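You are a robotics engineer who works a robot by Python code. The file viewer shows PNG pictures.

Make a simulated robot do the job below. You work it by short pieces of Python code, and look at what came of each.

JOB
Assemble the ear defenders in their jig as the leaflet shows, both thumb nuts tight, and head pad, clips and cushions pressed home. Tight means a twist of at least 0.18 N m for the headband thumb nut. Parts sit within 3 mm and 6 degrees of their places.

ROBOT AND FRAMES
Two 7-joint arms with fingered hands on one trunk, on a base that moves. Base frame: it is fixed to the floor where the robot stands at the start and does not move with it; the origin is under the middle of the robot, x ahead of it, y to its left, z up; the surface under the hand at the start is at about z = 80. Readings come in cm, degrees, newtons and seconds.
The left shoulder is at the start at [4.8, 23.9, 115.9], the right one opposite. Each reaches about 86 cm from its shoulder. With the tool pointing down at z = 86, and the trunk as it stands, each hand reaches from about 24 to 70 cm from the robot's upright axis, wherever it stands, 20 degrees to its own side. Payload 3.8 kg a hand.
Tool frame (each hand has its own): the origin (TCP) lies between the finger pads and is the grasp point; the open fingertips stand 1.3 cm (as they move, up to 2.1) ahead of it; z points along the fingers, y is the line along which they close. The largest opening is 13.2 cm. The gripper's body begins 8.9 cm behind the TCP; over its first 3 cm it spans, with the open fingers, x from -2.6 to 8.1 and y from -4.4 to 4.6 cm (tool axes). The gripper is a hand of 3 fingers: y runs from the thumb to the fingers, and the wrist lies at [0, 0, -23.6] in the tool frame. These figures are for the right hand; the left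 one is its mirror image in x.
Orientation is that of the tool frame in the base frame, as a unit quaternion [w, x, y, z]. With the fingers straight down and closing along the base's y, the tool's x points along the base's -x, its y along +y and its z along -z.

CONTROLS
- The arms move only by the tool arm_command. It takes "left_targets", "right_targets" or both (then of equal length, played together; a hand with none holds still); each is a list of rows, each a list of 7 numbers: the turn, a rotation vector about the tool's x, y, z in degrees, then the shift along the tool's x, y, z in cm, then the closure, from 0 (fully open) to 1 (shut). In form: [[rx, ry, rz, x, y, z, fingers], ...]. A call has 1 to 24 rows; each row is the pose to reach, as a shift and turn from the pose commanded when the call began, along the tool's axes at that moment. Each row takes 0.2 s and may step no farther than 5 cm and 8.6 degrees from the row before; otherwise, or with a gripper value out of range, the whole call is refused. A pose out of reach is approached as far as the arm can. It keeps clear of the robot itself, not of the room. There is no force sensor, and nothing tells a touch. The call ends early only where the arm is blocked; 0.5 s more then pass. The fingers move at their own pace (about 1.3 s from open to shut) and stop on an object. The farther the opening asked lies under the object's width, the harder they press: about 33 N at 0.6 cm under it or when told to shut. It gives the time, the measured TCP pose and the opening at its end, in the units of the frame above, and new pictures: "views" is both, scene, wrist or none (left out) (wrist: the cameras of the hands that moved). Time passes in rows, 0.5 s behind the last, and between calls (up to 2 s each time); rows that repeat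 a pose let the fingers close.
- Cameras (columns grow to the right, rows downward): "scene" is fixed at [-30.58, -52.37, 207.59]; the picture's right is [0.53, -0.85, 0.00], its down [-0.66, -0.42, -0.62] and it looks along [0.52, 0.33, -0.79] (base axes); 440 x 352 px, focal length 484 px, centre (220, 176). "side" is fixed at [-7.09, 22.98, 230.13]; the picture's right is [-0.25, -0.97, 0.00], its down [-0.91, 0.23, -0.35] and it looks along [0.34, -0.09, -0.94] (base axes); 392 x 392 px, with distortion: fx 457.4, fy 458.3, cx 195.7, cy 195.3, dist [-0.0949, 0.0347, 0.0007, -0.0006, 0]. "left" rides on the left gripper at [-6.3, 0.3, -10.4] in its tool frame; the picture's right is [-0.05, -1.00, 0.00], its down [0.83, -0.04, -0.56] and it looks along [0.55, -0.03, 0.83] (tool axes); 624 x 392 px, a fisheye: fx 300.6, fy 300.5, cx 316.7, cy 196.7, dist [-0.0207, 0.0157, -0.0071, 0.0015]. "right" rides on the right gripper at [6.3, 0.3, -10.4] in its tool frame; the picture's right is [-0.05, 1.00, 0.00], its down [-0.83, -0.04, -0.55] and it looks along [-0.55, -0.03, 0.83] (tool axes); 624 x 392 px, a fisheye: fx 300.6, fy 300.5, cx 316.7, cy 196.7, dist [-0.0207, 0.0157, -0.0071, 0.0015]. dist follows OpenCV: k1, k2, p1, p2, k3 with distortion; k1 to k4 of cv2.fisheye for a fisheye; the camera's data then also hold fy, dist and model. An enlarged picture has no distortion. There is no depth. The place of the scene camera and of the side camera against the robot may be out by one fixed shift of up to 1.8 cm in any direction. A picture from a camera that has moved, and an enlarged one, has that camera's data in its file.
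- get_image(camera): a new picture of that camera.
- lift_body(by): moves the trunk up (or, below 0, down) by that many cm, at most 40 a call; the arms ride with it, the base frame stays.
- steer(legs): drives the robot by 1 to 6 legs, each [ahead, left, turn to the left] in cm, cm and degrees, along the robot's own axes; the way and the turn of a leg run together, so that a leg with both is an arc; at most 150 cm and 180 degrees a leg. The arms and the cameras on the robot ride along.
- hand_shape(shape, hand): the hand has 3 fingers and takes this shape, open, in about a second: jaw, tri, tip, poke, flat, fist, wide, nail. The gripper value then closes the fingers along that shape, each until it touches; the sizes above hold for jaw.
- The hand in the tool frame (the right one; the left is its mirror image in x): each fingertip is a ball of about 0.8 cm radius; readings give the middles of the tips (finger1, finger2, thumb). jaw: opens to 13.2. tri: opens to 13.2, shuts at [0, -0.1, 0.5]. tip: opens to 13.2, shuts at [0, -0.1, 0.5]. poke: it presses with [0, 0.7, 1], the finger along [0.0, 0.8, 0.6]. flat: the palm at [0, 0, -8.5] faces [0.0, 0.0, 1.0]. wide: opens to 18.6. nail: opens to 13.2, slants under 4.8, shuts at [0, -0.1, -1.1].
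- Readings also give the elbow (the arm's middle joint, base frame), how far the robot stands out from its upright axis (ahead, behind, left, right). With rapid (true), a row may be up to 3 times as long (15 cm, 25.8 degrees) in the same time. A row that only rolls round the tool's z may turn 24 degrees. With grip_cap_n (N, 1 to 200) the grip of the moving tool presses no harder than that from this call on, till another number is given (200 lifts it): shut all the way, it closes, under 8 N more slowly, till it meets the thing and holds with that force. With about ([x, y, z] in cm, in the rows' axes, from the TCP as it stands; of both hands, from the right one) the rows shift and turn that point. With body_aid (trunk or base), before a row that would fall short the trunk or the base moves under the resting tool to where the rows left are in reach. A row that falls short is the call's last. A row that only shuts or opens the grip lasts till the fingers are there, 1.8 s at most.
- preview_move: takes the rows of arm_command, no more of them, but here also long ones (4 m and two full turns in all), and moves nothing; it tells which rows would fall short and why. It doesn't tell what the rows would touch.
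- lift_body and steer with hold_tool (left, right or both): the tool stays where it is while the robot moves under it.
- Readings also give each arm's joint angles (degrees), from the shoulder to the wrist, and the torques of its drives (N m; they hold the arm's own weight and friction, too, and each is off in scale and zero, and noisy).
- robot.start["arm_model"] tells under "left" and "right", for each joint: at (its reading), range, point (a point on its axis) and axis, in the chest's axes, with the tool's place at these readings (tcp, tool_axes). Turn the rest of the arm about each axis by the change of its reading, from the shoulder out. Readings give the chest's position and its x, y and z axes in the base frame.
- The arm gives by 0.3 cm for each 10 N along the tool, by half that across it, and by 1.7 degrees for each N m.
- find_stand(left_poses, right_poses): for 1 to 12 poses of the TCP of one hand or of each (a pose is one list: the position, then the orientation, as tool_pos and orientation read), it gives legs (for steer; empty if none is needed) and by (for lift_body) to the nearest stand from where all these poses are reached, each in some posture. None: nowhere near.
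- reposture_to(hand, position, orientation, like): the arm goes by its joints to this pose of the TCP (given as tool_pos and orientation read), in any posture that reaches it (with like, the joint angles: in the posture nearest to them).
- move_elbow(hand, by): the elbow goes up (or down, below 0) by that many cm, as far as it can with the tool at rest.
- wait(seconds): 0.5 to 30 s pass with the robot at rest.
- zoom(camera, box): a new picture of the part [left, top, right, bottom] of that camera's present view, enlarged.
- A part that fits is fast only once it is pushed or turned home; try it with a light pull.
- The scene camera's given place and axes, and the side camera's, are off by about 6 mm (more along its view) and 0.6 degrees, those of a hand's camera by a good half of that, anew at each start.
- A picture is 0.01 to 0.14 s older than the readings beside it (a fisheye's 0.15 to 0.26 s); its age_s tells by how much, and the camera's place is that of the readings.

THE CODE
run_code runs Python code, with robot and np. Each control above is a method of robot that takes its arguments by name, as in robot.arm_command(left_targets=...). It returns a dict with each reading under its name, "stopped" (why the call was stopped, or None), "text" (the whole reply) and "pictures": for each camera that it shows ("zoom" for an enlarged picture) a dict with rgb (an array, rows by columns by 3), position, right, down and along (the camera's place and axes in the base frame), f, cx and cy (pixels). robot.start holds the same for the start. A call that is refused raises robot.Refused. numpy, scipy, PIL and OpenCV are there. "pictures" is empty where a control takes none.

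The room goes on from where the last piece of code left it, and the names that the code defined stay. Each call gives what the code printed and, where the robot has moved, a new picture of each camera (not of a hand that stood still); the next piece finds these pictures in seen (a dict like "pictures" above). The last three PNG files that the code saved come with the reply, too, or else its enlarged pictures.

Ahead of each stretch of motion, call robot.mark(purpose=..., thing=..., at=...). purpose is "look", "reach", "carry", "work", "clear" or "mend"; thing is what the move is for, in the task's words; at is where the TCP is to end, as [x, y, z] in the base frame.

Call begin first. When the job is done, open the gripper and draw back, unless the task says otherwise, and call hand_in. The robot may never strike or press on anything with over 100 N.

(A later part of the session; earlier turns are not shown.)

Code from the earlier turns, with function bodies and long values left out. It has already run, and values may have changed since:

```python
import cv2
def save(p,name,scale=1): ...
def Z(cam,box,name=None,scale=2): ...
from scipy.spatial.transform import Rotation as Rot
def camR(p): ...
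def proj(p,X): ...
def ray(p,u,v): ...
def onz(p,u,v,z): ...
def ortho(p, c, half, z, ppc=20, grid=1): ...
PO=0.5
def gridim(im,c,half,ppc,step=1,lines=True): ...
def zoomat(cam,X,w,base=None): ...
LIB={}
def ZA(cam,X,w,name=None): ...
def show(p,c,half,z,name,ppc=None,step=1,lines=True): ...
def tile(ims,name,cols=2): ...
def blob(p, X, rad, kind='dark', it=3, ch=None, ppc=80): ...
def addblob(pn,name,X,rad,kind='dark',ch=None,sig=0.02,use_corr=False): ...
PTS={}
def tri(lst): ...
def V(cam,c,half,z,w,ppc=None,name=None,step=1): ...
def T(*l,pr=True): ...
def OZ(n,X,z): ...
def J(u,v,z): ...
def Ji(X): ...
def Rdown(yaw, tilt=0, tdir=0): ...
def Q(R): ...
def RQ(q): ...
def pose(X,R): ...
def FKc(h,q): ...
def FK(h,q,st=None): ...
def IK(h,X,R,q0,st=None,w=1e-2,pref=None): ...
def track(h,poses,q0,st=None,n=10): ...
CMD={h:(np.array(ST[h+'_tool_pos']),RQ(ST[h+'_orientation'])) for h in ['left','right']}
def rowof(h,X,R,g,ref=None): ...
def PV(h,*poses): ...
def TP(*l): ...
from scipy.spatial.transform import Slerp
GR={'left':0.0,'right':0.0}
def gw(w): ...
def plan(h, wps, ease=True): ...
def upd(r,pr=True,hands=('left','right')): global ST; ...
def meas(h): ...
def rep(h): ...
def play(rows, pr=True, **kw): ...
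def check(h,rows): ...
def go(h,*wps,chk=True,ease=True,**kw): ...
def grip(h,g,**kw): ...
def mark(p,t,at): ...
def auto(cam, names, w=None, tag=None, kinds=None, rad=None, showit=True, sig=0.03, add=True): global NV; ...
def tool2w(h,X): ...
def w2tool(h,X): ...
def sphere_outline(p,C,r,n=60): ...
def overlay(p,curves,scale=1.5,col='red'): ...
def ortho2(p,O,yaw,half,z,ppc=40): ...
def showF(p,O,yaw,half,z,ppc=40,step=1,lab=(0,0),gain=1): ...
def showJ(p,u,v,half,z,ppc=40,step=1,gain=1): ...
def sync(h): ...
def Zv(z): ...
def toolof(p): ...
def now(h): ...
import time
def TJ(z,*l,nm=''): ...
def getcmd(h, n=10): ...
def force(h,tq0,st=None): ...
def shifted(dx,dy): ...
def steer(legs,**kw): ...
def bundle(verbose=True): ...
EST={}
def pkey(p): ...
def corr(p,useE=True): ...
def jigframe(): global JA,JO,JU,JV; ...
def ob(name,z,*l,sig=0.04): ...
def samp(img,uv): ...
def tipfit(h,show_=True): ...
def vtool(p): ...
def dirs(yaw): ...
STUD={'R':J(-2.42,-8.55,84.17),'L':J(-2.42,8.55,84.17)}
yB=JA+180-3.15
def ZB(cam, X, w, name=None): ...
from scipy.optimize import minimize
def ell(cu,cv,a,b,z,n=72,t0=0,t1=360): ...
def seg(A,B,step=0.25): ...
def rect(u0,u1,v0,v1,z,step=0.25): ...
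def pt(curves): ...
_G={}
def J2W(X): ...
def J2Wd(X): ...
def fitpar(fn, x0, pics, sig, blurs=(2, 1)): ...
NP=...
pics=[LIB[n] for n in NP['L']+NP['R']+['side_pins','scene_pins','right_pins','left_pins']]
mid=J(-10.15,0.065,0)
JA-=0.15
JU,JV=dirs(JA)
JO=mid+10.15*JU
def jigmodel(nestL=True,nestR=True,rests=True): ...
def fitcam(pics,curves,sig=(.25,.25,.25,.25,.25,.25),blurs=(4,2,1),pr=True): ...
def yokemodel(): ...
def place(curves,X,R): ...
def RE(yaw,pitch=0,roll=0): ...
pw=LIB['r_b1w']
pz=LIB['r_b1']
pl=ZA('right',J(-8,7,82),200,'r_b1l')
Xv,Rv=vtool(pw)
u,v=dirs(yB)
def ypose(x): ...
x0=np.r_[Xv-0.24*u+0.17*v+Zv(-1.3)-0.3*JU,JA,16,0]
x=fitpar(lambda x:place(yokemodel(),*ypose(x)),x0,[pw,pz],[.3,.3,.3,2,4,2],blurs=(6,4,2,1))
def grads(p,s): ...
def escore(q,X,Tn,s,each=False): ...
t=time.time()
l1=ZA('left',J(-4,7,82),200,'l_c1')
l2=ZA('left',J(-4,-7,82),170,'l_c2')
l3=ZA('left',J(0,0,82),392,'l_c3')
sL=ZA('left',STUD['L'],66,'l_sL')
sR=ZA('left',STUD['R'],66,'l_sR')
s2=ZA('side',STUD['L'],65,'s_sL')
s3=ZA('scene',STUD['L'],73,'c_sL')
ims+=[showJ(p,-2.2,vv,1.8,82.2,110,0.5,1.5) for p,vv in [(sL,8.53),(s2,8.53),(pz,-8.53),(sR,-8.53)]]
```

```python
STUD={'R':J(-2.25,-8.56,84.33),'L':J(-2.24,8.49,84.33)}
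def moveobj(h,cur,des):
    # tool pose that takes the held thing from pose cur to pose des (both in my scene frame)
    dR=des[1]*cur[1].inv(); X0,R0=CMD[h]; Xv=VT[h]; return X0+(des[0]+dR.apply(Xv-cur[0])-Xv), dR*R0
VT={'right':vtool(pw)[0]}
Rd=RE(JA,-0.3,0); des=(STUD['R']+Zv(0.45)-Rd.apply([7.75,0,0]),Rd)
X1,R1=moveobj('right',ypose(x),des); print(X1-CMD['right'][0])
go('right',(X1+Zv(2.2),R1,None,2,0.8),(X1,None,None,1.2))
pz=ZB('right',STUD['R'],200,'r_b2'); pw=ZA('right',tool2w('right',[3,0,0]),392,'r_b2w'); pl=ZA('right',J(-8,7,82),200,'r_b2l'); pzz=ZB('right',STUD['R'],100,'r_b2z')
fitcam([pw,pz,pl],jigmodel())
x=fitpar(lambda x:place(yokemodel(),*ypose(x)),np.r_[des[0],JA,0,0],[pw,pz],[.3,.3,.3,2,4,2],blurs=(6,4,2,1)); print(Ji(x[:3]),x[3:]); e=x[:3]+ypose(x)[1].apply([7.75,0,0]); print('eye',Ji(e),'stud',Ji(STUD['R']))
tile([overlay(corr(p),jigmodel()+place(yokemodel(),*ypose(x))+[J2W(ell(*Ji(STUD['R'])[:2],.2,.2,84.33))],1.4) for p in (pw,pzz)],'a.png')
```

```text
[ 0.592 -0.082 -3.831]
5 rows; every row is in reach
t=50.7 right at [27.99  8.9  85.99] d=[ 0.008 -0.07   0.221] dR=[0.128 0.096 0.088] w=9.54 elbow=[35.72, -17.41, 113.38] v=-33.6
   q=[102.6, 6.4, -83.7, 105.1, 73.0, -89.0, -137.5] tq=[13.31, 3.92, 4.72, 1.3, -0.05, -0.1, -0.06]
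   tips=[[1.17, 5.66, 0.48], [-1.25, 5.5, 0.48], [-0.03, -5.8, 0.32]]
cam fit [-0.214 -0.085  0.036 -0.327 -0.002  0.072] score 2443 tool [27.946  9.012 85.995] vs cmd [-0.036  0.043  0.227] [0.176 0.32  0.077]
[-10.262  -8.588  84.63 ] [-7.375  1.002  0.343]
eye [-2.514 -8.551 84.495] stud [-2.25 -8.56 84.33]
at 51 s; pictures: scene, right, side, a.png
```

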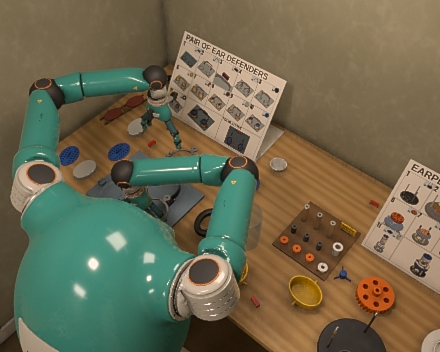

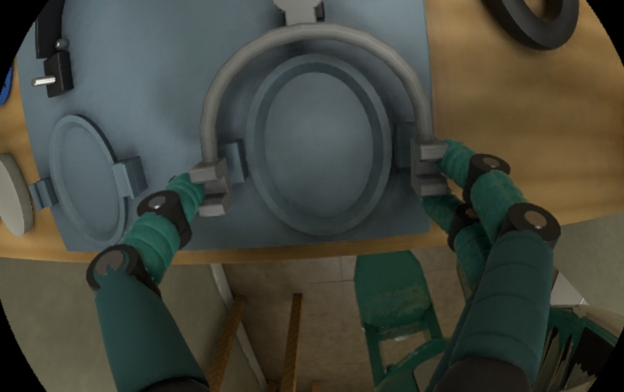

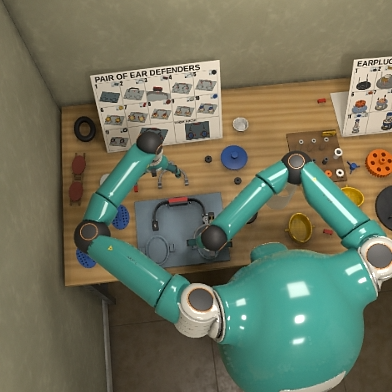

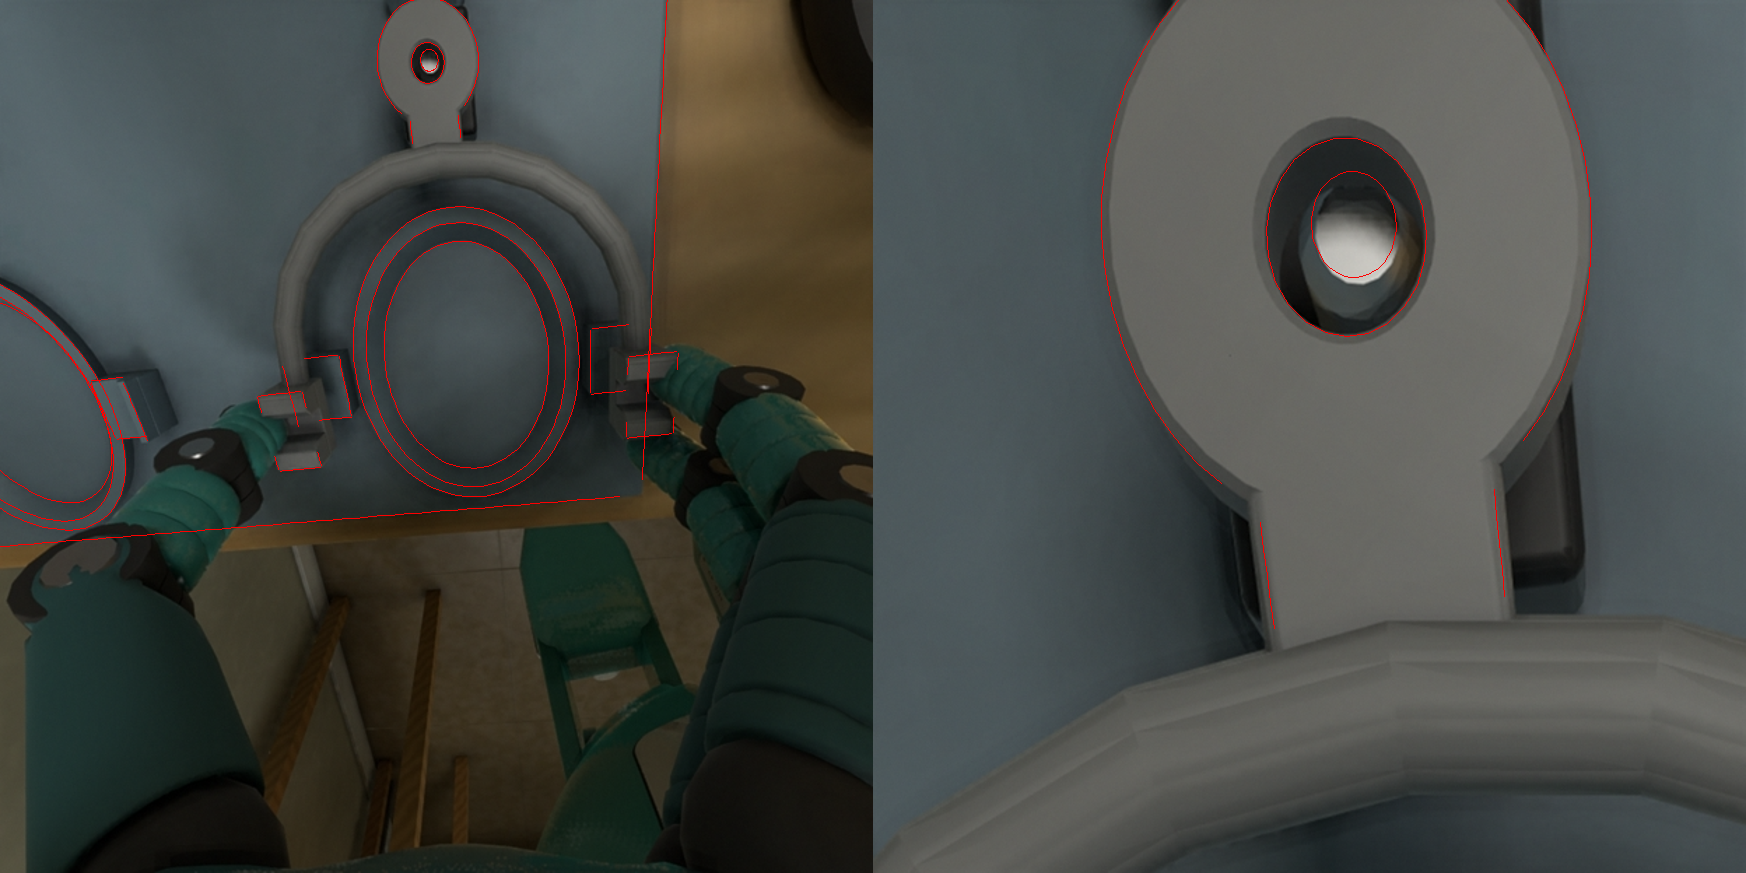

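```python
X0,R0=CMD['right']; X1=X0+0.21*JU-0.01*JV; g=GR['right']
play({'right':[(X1+Zv(z),R0,g) for z in [0,-0.3,-0.7,-1.2,-1.65]]})
def lookyoke(h,t,x0):
    pz=ZB(h,STUD[t],200); pw=ZA(h,tool2w(h,[3 if h=='right' else -3,0,0]),392); pl=ZA(h,J(-8,7 if t=='R' else -7,82),200); pzz=ZB(h,STUD[t],100)
    fitcam([pw,pz,pl],jigmodel()); VT[h]=vtool(pw)[0]
    x=fitpar(lambda x:place(yokemodel(),*ypose(x)),x0,[pw,pz],[.3,.3,.3,2,4,2],blurs=(6,4,2,1)); print(Ji(x[:3]),x[3:]); e=x[:3]+ypose(x)[1].apply([7.75,0,0]); print('eye',Ji(e),'stud',Ji(STUD[t]))
    tile([overlay(corr(p),jigmodel()+place(yokemodel(),*ypose(x))+[J2W(ell(*Ji(STUD[t])[:2],.2,.2,84.33))],1.2) for p in (pw,pzz)],'a.png'); return x
x=lookyoke('right','R',x+np.r_[0.21*JU+Zv(-1.65),0,0,0])
```

```text
t=52.1 right at [28.11  8.96 84.14] d=[-0.079  0.028  0.021] dR=[ 0.14   0.096 -0.026] w=9.55 elbow=[35.52, -17.46, 112.81] v=-33.6
   q=[101.1, 5.8, -85.7, 103.8, 71.3, -87.6, -138.0] tq=[13.3, 2.86, 4.11, 1.06, -0.04, -0.08, -0.06]
   tips=[[1.17, 5.66, 0.48], [-1.25, 5.5, 0.48], [-0.03, -5.8, 0.32]]
cam fit [-0.228  0.006 -0.106 -0.388 -0.    -0.023] score 2168 tool [28.186  9.057 84.396] vs cmd [-0.003  0.125  0.277] [0.149 0.397 0.039]
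[-9.959 -8.511 83.021] [-7.61  -3.881  0.642]
eye [-2.226 -8.504 83.545] stud [-2.25 -8.56 84.33]
at 52 s; pictures: scene, right, side, a.png
```

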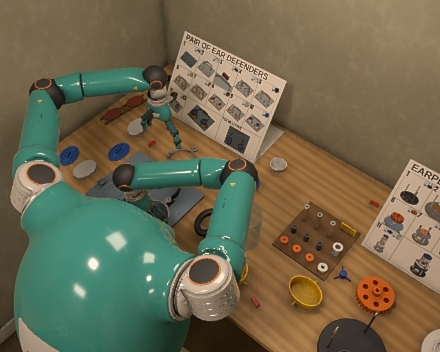

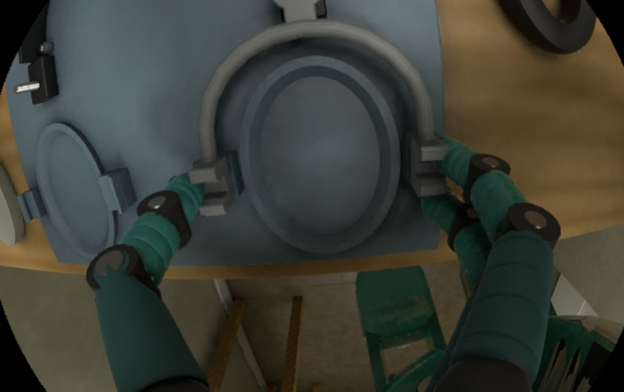

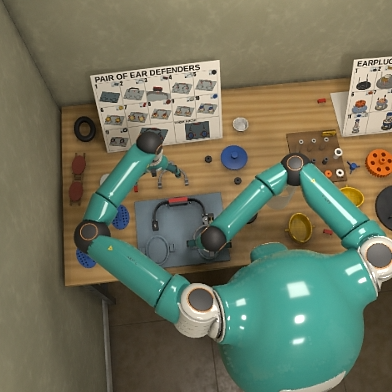

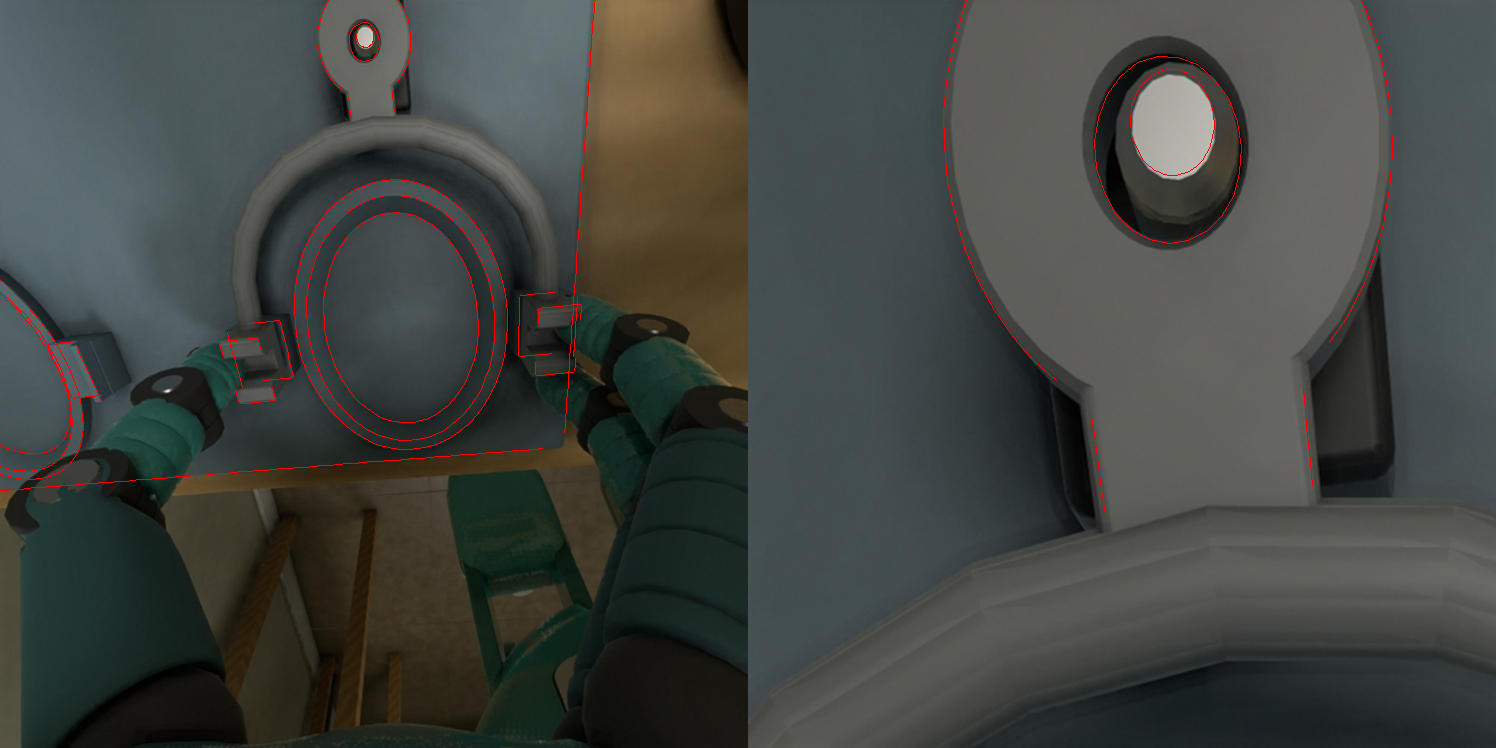

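```python
des=(J(-9.99,-8.55,82.92),RE(JA,3.6,0.3)); X1,R1=moveobj('right',ypose(x),des); X0,R0=CMD['right']; print(X1-X0)
sl=Slerp([0,1],Rot.concatenate([R0,R1]))
play({'right':[(X0+(X1-X0)*min(1,s*1.5),sl(s),g) for s in (0.3,0.65,1.0)]})
x=lookyoke('right','R',np.r_[des[0],JA,2,0.3])
```

```text
[ 0.146 -0.051 -0.054]
t=53.1 right at [28.17  8.82 84.27] d=[-0.165 -0.061  0.206] dR=[0.002 0.207 0.039] w=9.49 elbow=[36.16, -19.08, 111.36] v=-35.2
   q=[98.7, 8.2, -82.9, 100.9, 76.8, -85.5, -144.7] tq=[13.77, 2.59, 4.19, 1.32, 0.23, 0.09, -0.09]
   tips=[[1.17, 5.66, 0.48], [-1.25, 5.5, 0.48], [-0.08, -5.91, 0.38]]
cam fit [-0.089 -0.018 -0.078  0.112 -0.237  0.033] score 2016 tool [28.314  8.957 84.232] vs cmd [-0.02   0.076  0.168] [ 0.17   0.021 -0.043]
[-9.959 -8.593 82.834] [-7.705  2.413 -0.074]
eye [-2.216 -8.6   82.507] stud [-2.25 -8.56 84.33]
at 53 s; pictures: scene, right, side, a.png
```

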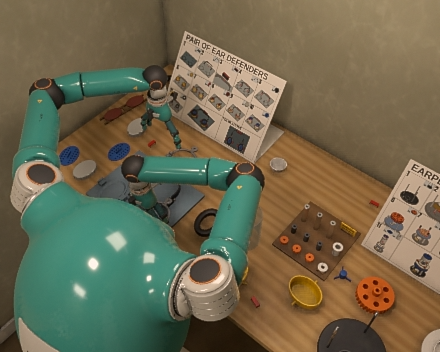

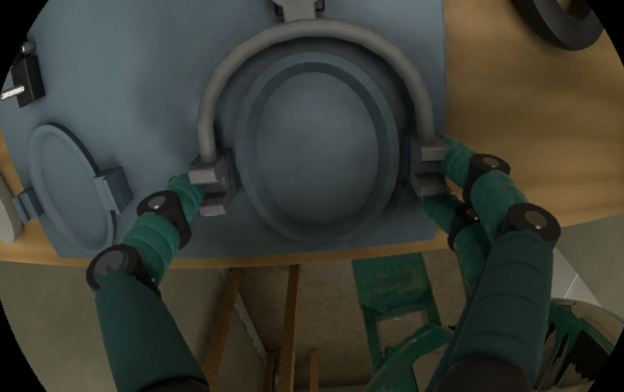

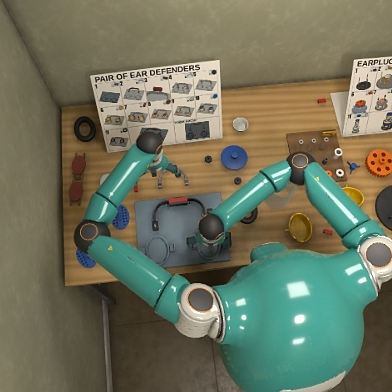

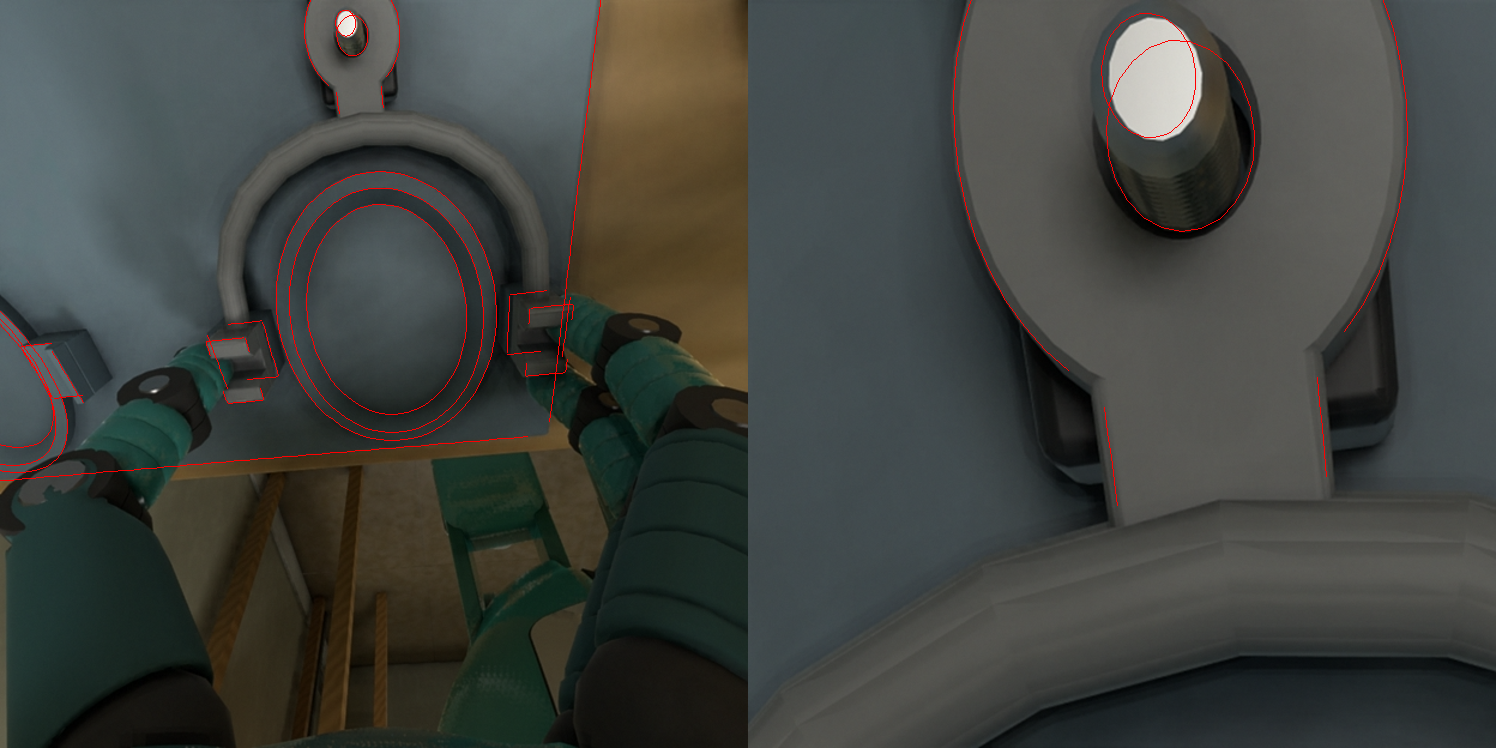

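```python
# yoke A's new place, from the left camera's present (fixed) view
pA=ZB('left',[56,14.5,81],260,'l_A4')
xA=fitpar(lambda x:place(yokemodel(),*ypose(np.r_[x[:2],80.1,x[2],0,0])),[53.2,14.7,-8],[pA],[.5,.5,4],blurs=(8,4,2,1)); print(xA)
overlay(corr(pA),place(yokemodel(),*ypose(np.r_[xA[:2],80.1,xA[2],0,0])),1.2).save('a.png')
X0,R0=CMD['right']; mark('clear','yoke',X0+Zv(4))
grip('right',gw(12.2))
pz=ZB('right',STUD['R'],200); pw=ZA('right',tool2w('right',[3,0,0]),392)
fitcam([pw,pz],jigmodel())
x=fitpar(lambda x:place(yokemodel(),*ypose(x)),np.r_[J(-10,-8.55,82.4),JA,0,0],[pw,pz],[.3,.3,.3,2,4,2],blurs=(6,4,2,1)); print(Ji(x[:3]),x[3:])
overlay(corr(pw),place(yokemodel(),*ypose(x)),1.2).save('b.png')
```

```text
[52.729 15.078 -6.997]
t=54.4 right at [28.18  8.8  84.26] d=[-0.155 -0.081  0.196] dR=[0.116 0.196 0.043] w=12.08 elbow=[36.16, -19.08, 111.36] v=-35.2
   q=[98.7, 8.3, -82.9, 101.1, 76.7, -85.4, -144.7] tq=[14.33, 3.28, 4.74, 1.99, 0.12, 0.02, -0.08]
   tips=[[1.21, 6.89, 0.52], [-1.2, 6.91, 0.53], [0.05, -7.04, 0.33]]
cam fit [-0.105 -0.076 -0.048 -0.172 -0.12   0.012] score 938 tool [28.298  8.936 84.201] vs cmd [-0.037  0.055  0.137] [0.228 0.252 0.053]
[-9.952 -8.587 82.528] [-7.489  0.223  0.357]
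at 54 s; pictures: scene, right, side, a.png, b.png
```

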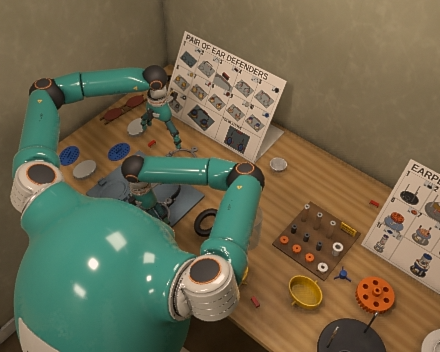

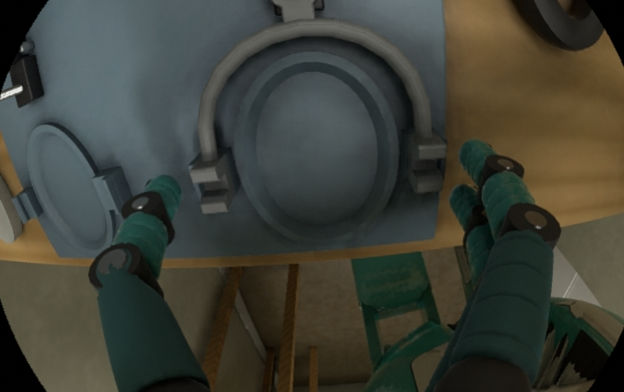

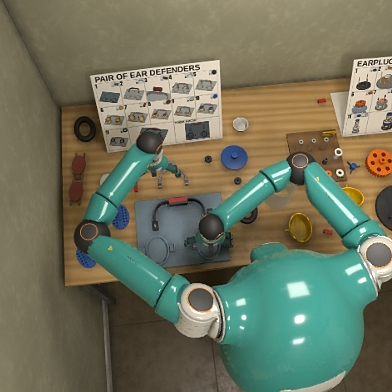

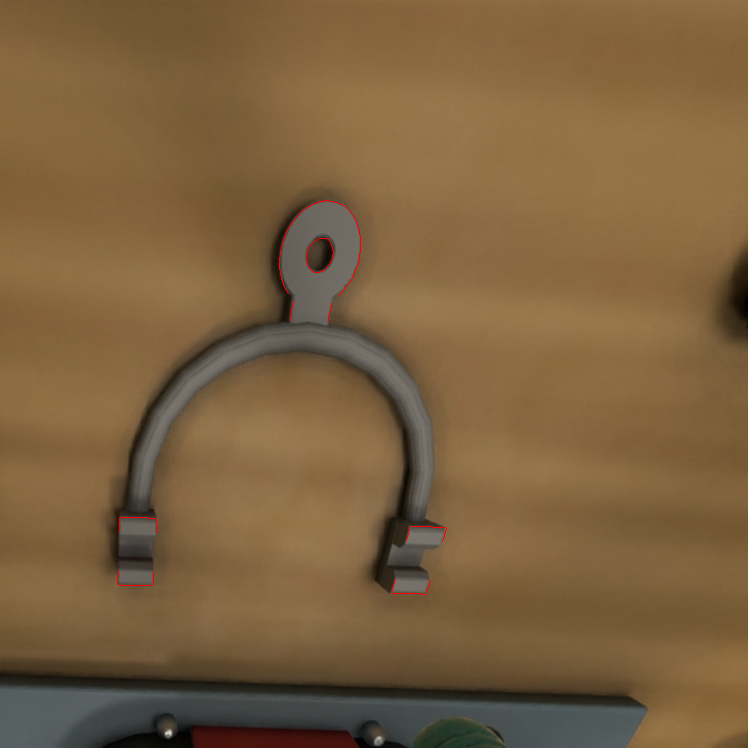

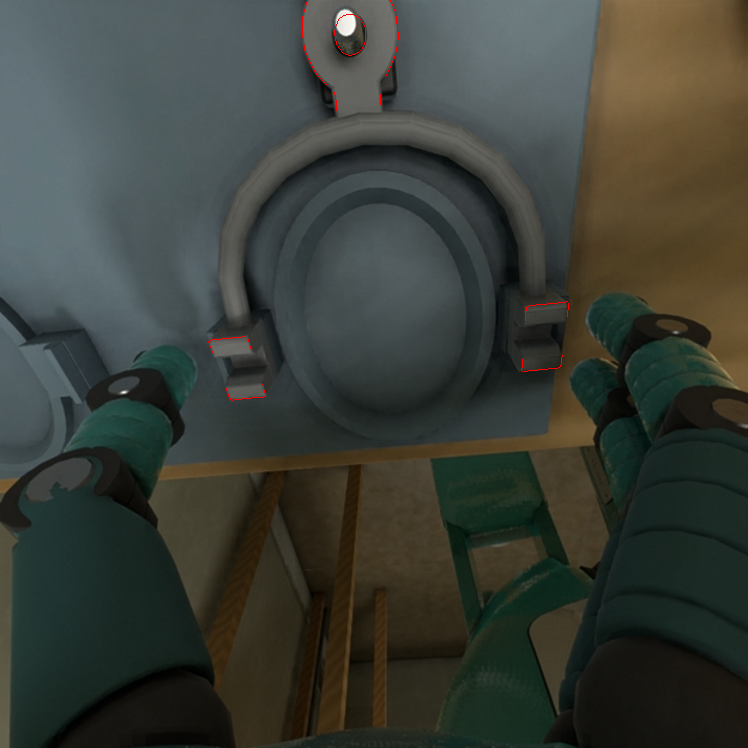

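```python
N2=PTS['n2']*[1,1,0]; N1=PTS['n1']*[1,1,0]
YA=np.r_[xA[:2],0]; RA=Rdown(xA[2])
X0,R0=CMD['right']; mark('reach','yoke',YA+Zv(81.6))
Rr=plan('right',[(X0+Zv(5.5),None,None,3,3),(N2+Zv(90),Rdown(175),gw(5.5),None)])
L=plan('left',[(YA+[0,-0.1,88],RA,gw(12.2),2,2),(YA+[0,-0.1,84.2],None,None,1.5)])
print(check('right',Rr),check('left',L))
play({'left':L,'right':Rr})
pw=ZA('left',YA+[3,0,81],392,'l_A5'); p2=ZA('left',J(-6,-7,82),130,'l_A5b'); p3=ZA('left',J(-6,7,82),130,'l_A5c'); pz=ZB('left',YA+[7.7,-1,80.5],200)
fitcam([pw,p2,p3],jigmodel()); Xv,Rv=vtool(pw)
xA=fitpar(lambda x:place(yokemodel(),*ypose(np.r_[x,0,0])),[YA[0],YA[1],80.1,-7],[pw,pz],[.3,.3,.3,2],blurs=(6,4,2,1)); print(xA)
xB=fitpar(lambda x:place(yokemodel(),*ypose(x)),np.r_[J(-10,-8.55,82.4),JA,0,0],[p2],[.2,.2,.2,1,1,1],blurs=(4,2,1)); print(Ji(xB[:3]),xB[3:])
tile([overlay(corr(pw),jigmodel()+place(yokemodel(),*ypose(np.r_[xA,0,0])),1.2),overlay(corr(p2),jigmodel()+place(yokemodel(),*ypose(xB)),1.2)],'a.png')
```

```text
9 rows; right hand would fall short: row 7, 8, 9 (row 7: joint 7 at its end (1 is at the shoulder); short by 2.9 cm and 1.0 degrees; another posture of the arm reaches the last pose; with body_aid the robot looks for a place from which the rows are in reach)
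7 rows; every row is in reach
False True
t: 56.4
left_tool_pos: [52.59, 14.91, 84.36]
left_orientation: [-0.002, 0.06, 0.998, 0.0]
left_gripper_width: 12.13
left_shape: jaw
left_fingertips: [[-1.26, 6.87, 0.47], [1.23, 6.97, 0.53], [0.02, -7.01, 0.44]]
left_joint angles: [82.2, 53.8, -69.7, 88.5, -97.1, 83.1, -45.4]
left_joint torques: [15.3, 6.44, 7.08, 0.76, 0.02, 0.01, -0.1]
left_elbow: [32.16, 36.29, 111.82]
right_tool_pos: [41.18, -1.66, 90.13]
right_orientation: [0.001, 0.998, -0.063, 0.013]
right_gripper_width: 4.94
right_shape: jaw
right_fingertips: [[1.21, 2.98, 0.39], [-1.17, 2.86, 0.37], [-0.04, -3.41, 0.36]]
right_joint angles: [104.0, 32.4, -82.5, 100.5, 90.3, -80.9, -172.6]
right_joint torques: [17.26, 4.01, 4.98, 0.09, 0.04, 0.04, -0.12]
right_elbow: [37.51, -30.99, 118.69]
right hand out of reach, approached as far as the arm can: row 7 (row 7: joint 7 at its end (1 is at the shoulder); short by 2.7 cm and 1.0 degrees)
left joints allow a turn about the tool's z of: [120.0, -220.0]
right joints allow a turn about the tool's z of: [340.0, 0.0]
trunk travel left (down, up): [-45.3, 2.9]
robot x, y, heading: [0.2, -4.77, 0.4]
stands out: [61.4, 28.0, 47.5, 32.6]
chest position: [0.83, -4.75, 115.86]
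chest axes: [[0.9683, 0.0056, -0.2498], [-0.0058, 1.0, 0.0001], [0.2498, 0.0013, 0.9683]]
t=56.4 left at [52.59 14.91 84.36] d=[-0.139 -0.068  0.16 ] dR=[0.014 0.229 0.116] w=12.13 elbow=[32.16, 36.29, 111.82] v=19.2
   q=[82.2, 53.8, -69.7, 88.5, -97.1, 83.1, -45.4] tq=[15.3, 6.44, 7.08, 0.76, 0.02, 0.01, -0.1]
   tips=[[-1.26, 6.87, 0.47], [1.23, 6.97, 0.53], [0.02, -7.01, 0.44]]
t=56.4 right at [41.18 -1.66 90.13] d=[-6.702  5.304  0.13 ] dR=[-0.179 -1.483 -2.224] w=4.94 elbow=[37.51, -30.99, 118.69] v=-46.8
   q=[104.0, 32.4, -82.5, 100.5, 90.3, -80.9, -172.6] tq=[17.26, 4.01, 4.98, 0.09, 0.04, 0.04, -0.12]
   tips=[[1.21, 2.98, 0.39], [-1.17, 2.86, 0.37], [-0.04, -3.41, 0.36]]
cam fit [-0.106  0.071 -0.065  0.146  0.114  0.055] score 2239 tool [52.55  15.118 84.494] vs cmd [-0.179  0.14   0.294] [-0.258  0.028 -0.106]
[52.824 15.11  80.203 -7.094]
[-9.965 -8.591 82.498] [-7.524  0.269 -0.319]
at 56 s; pictures: scene, right, left, side, a.png
```

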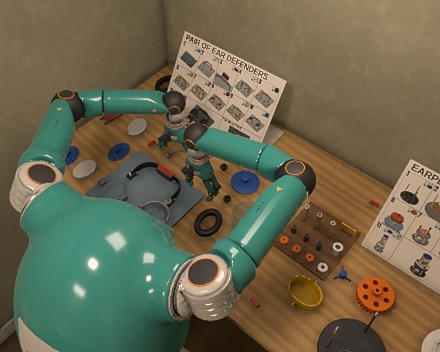

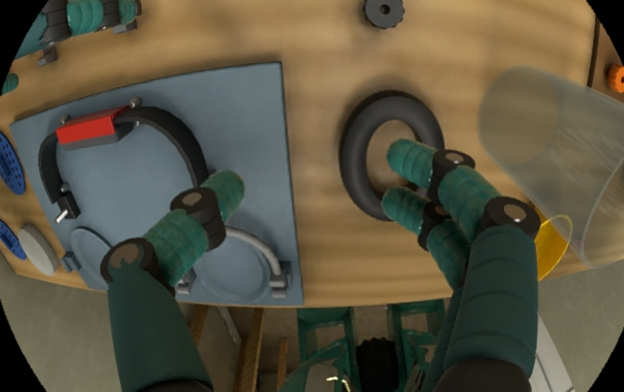

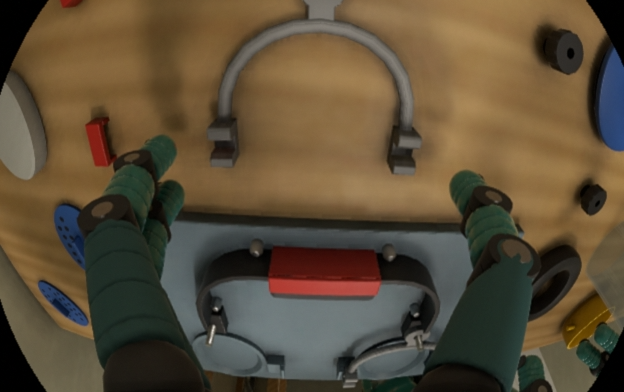

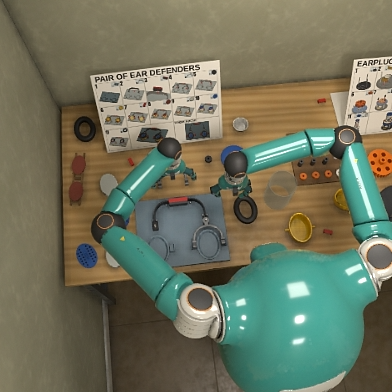

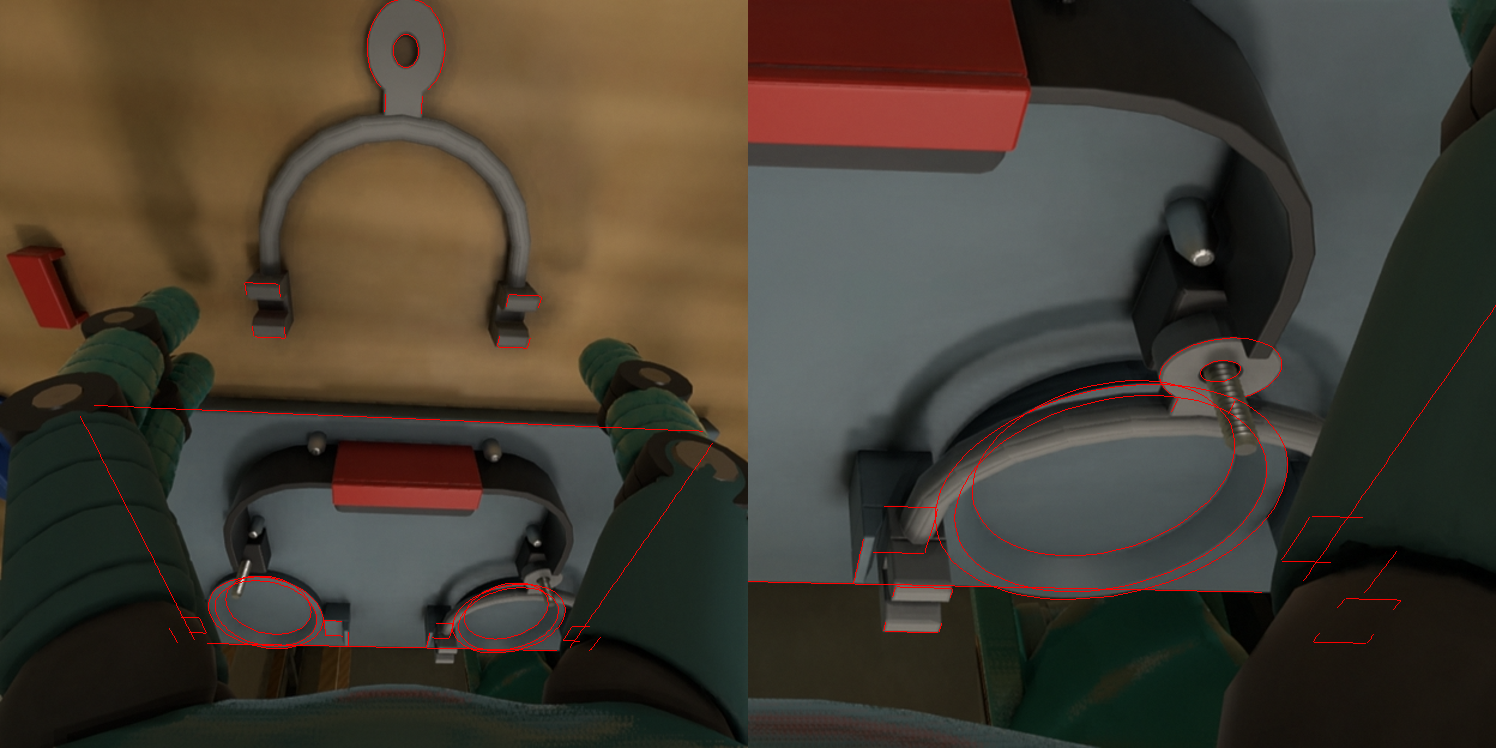

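```python
CMD['right']=meas('right'); CMD['right']=getcmd('right')
X0,R0=CMD['left']; d=np.r_[xA[:2],81.76]-Xv; g=GR['left']; R0=Rdown(xA[3])
play({'left':[(X0+d*[1,1,0.3],R0,g),(X0+d*[1,1,0.75],R0,g),(X0+d,R0,g),(X0+d,R0,gw(9.9))]},grip_cap_n=12)
pw=ZA('left',YA+[3,0,81],392,'l_A6'); pz=ZB('left',YA+[7.7,-1,80.5],200); Xv,Rv=vtool(pw)
x=fitpar(lambda x:place(yokemodel(),*ypose(x)),np.r_[xA,0,0],[pw,pz],[.3,.3,.3,2,2,2],blurs=(6,4,2,1)); print(x,'in tool',Rv.inv().apply(x[:3]-Xv))
overlay(corr(pw),place(yokemodel(),*ypose(x)),1.2).save('a.png')
```

```text
10 previews; dX [-0.054  0.059 -0.183] dR [ 0.014  0.118 -0.045] tips [-0.014  0.036  0.017 -0.029  0.056  0.038  0.039  0.016 -0.054] rms 0.9628498827195591
t=58.9 left at [52.7  14.97 81.72] d=[-0.304  0.     0.254] dR=[-0.1    0.236  0.213] w=10.12 elbow=[31.89, 36.02, 110.66] v=18.9
   q=[80.3, 51.9, -70.8, 85.9, -98.9, 80.6, -46.4] tq=[14.6, 6.26, 6.52, 0.42, 0.06, -0.02, -0.19]
   tips=[[-1.17, 5.68, 0.6], [1.26, 5.68, 0.56], [0.01, -6.05, 0.51]]
[52.803 14.655 80.181 -5.482  0.267  0.443] in tool [ 0.02  -0.183  1.471]
at 59 s; pictures: scene, right, left, side, a.png
```

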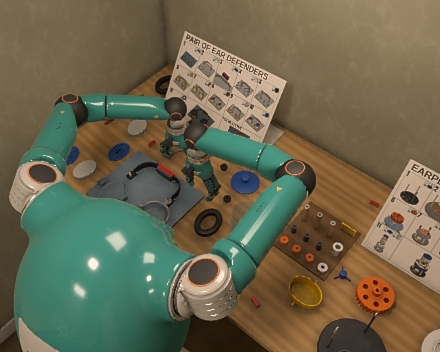

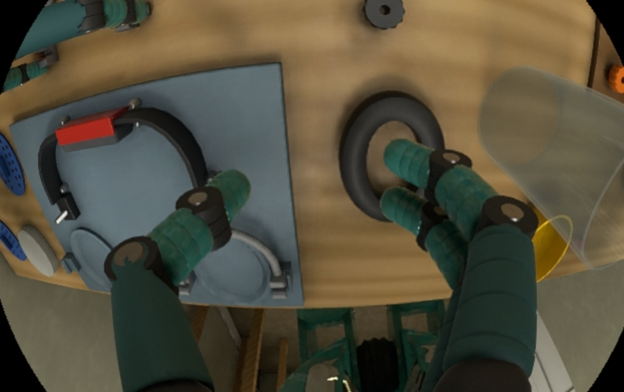

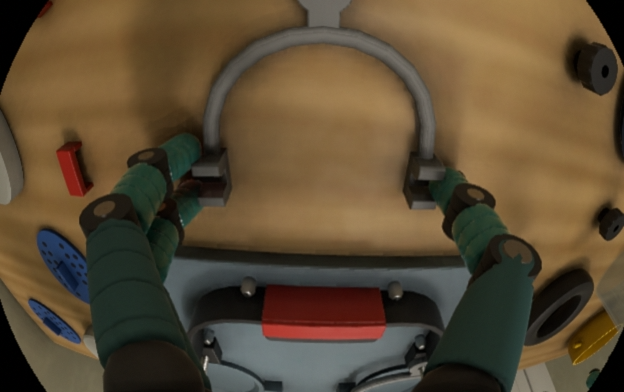

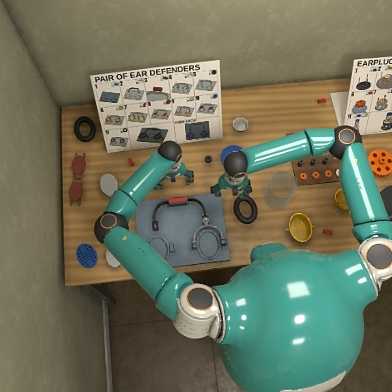

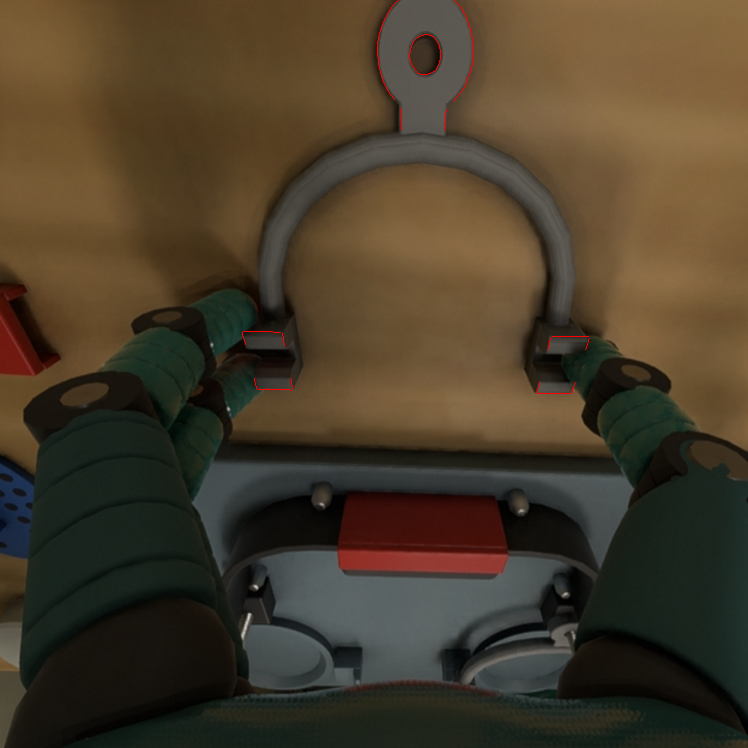

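```python
VT['left']=Xv
Rd=RE(JA,-1,0); des=(STUD['L']+Zv(1.3)-Rd.apply([7.75,0,0]),Rd)
X1,R1=moveobj('left',ypose(x),des); X1=X1+[-0.15,0,0.1]; X0=CMD['left'][0]
mark('carry','yoke',X1-Zv(2.7))
go('left',(X0+Zv(7),None,None,3,3),(X1+Zv(2.2),R1,None,4.2,1.5),(X1,None,None,1.5))
x=lookyoke('left','L',np.r_[des[0],JA,1,0])
```

```text
11 rows; every row is in reach
t=61.5 left at [30.71 25.87 86.7 ] d=[-0.164 -0.135 -0.178] dR=[ 0.069  0.206 -0.134] w=9.99 elbow=[14.72, 49.74, 119.98] v=30.2
   q=[63.9, 95.1, -64.2, 139.4, -98.4, 71.3, -36.6] tq=[6.68, 7.34, 5.26, 0.27, -0.01, 0.04, -0.1]
   tips=[[-1.11, 5.75, 0.54], [1.21, 5.7, 0.5], [-0.03, -5.99, 0.4]]
cam fit [-0.226  0.061  0.007  0.028  0.089 -0.045] score 2086 tool [30.71  26.043 86.803] vs cmd [-0.164  0.038 -0.075] [-0.1    0.233 -0.157]
[-10.183   8.63   85.374] [-7.854 -0.982  0.3  ]
eye [-2.434  8.603 85.507] stud [-2.24  8.49 84.33]
at 61 s; pictures: scene, left, side, a.png
```

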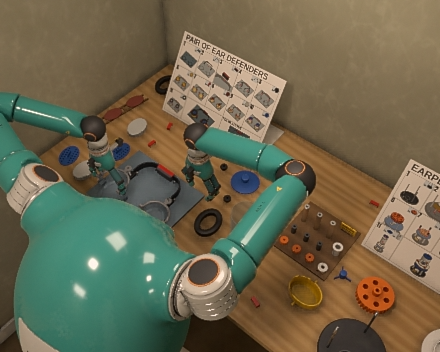

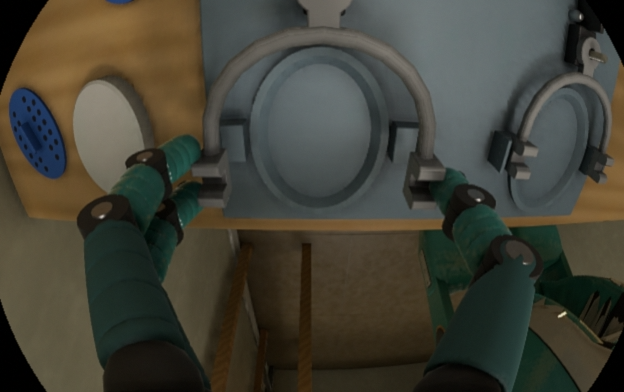

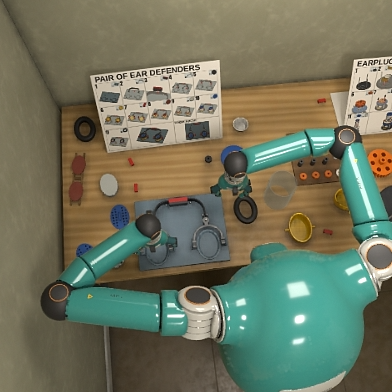

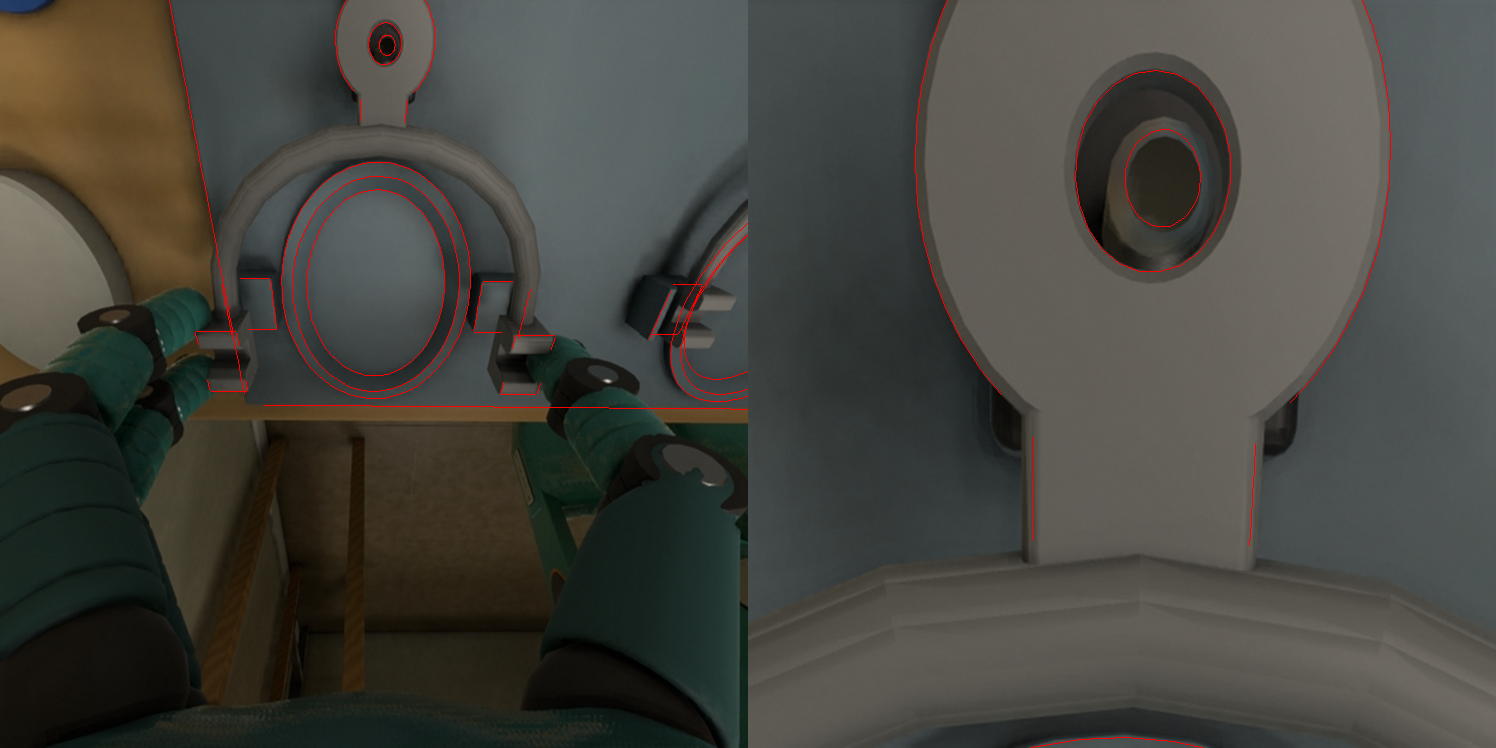

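```python
Rd=RE(JA,0,0); des=(J(-2.255,8.485,84.55)-Rd.apply([7.75,0,0]),Rd)
X1,R1=moveobj('left',ypose(x),des); X0=CMD['left'][0]; g=GR['left']; print(X1-X0)
play({'left':[(X1+Zv(0.55),R1,g),(X1,R1,g)]})
x=lookyoke('left','L',np.r_[des[0],JA,0,0])
```

```text
[ 0.182 -0.163 -0.825]
t=62.4 left at [31.12 25.75 85.91] d=[ 0.064 -0.092 -0.143] dR=[-0.066 -0.206  0.121] w=9.83 elbow=[15.29, 49.71, 119.61] v=30.2
   q=[67.3, 94.2, -69.2, 138.1, -98.8, 70.0, -36.3] tq=[7.23, 7.62, 5.55, 0.74, 0.05, 0.0, -0.11]
   tips=[[-1.16, 5.68, 0.51], [1.25, 5.67, 0.54], [0.03, -6.06, 0.41]]
cam fit [-0.113  0.081  0.193 -0.154 -0.086 -0.043] score 2053 tool [30.86  25.922 85.963] vs cmd [-0.196  0.08  -0.09 ] [-0.093  0.017  0.125]
[-10.05    8.467  84.374] [-7.119 -0.17   2.47 ]
eye [-2.3    8.539 84.397] stud [-2.24  8.49 84.33]
at 62 s; pictures: scene, left, side, a.png
```

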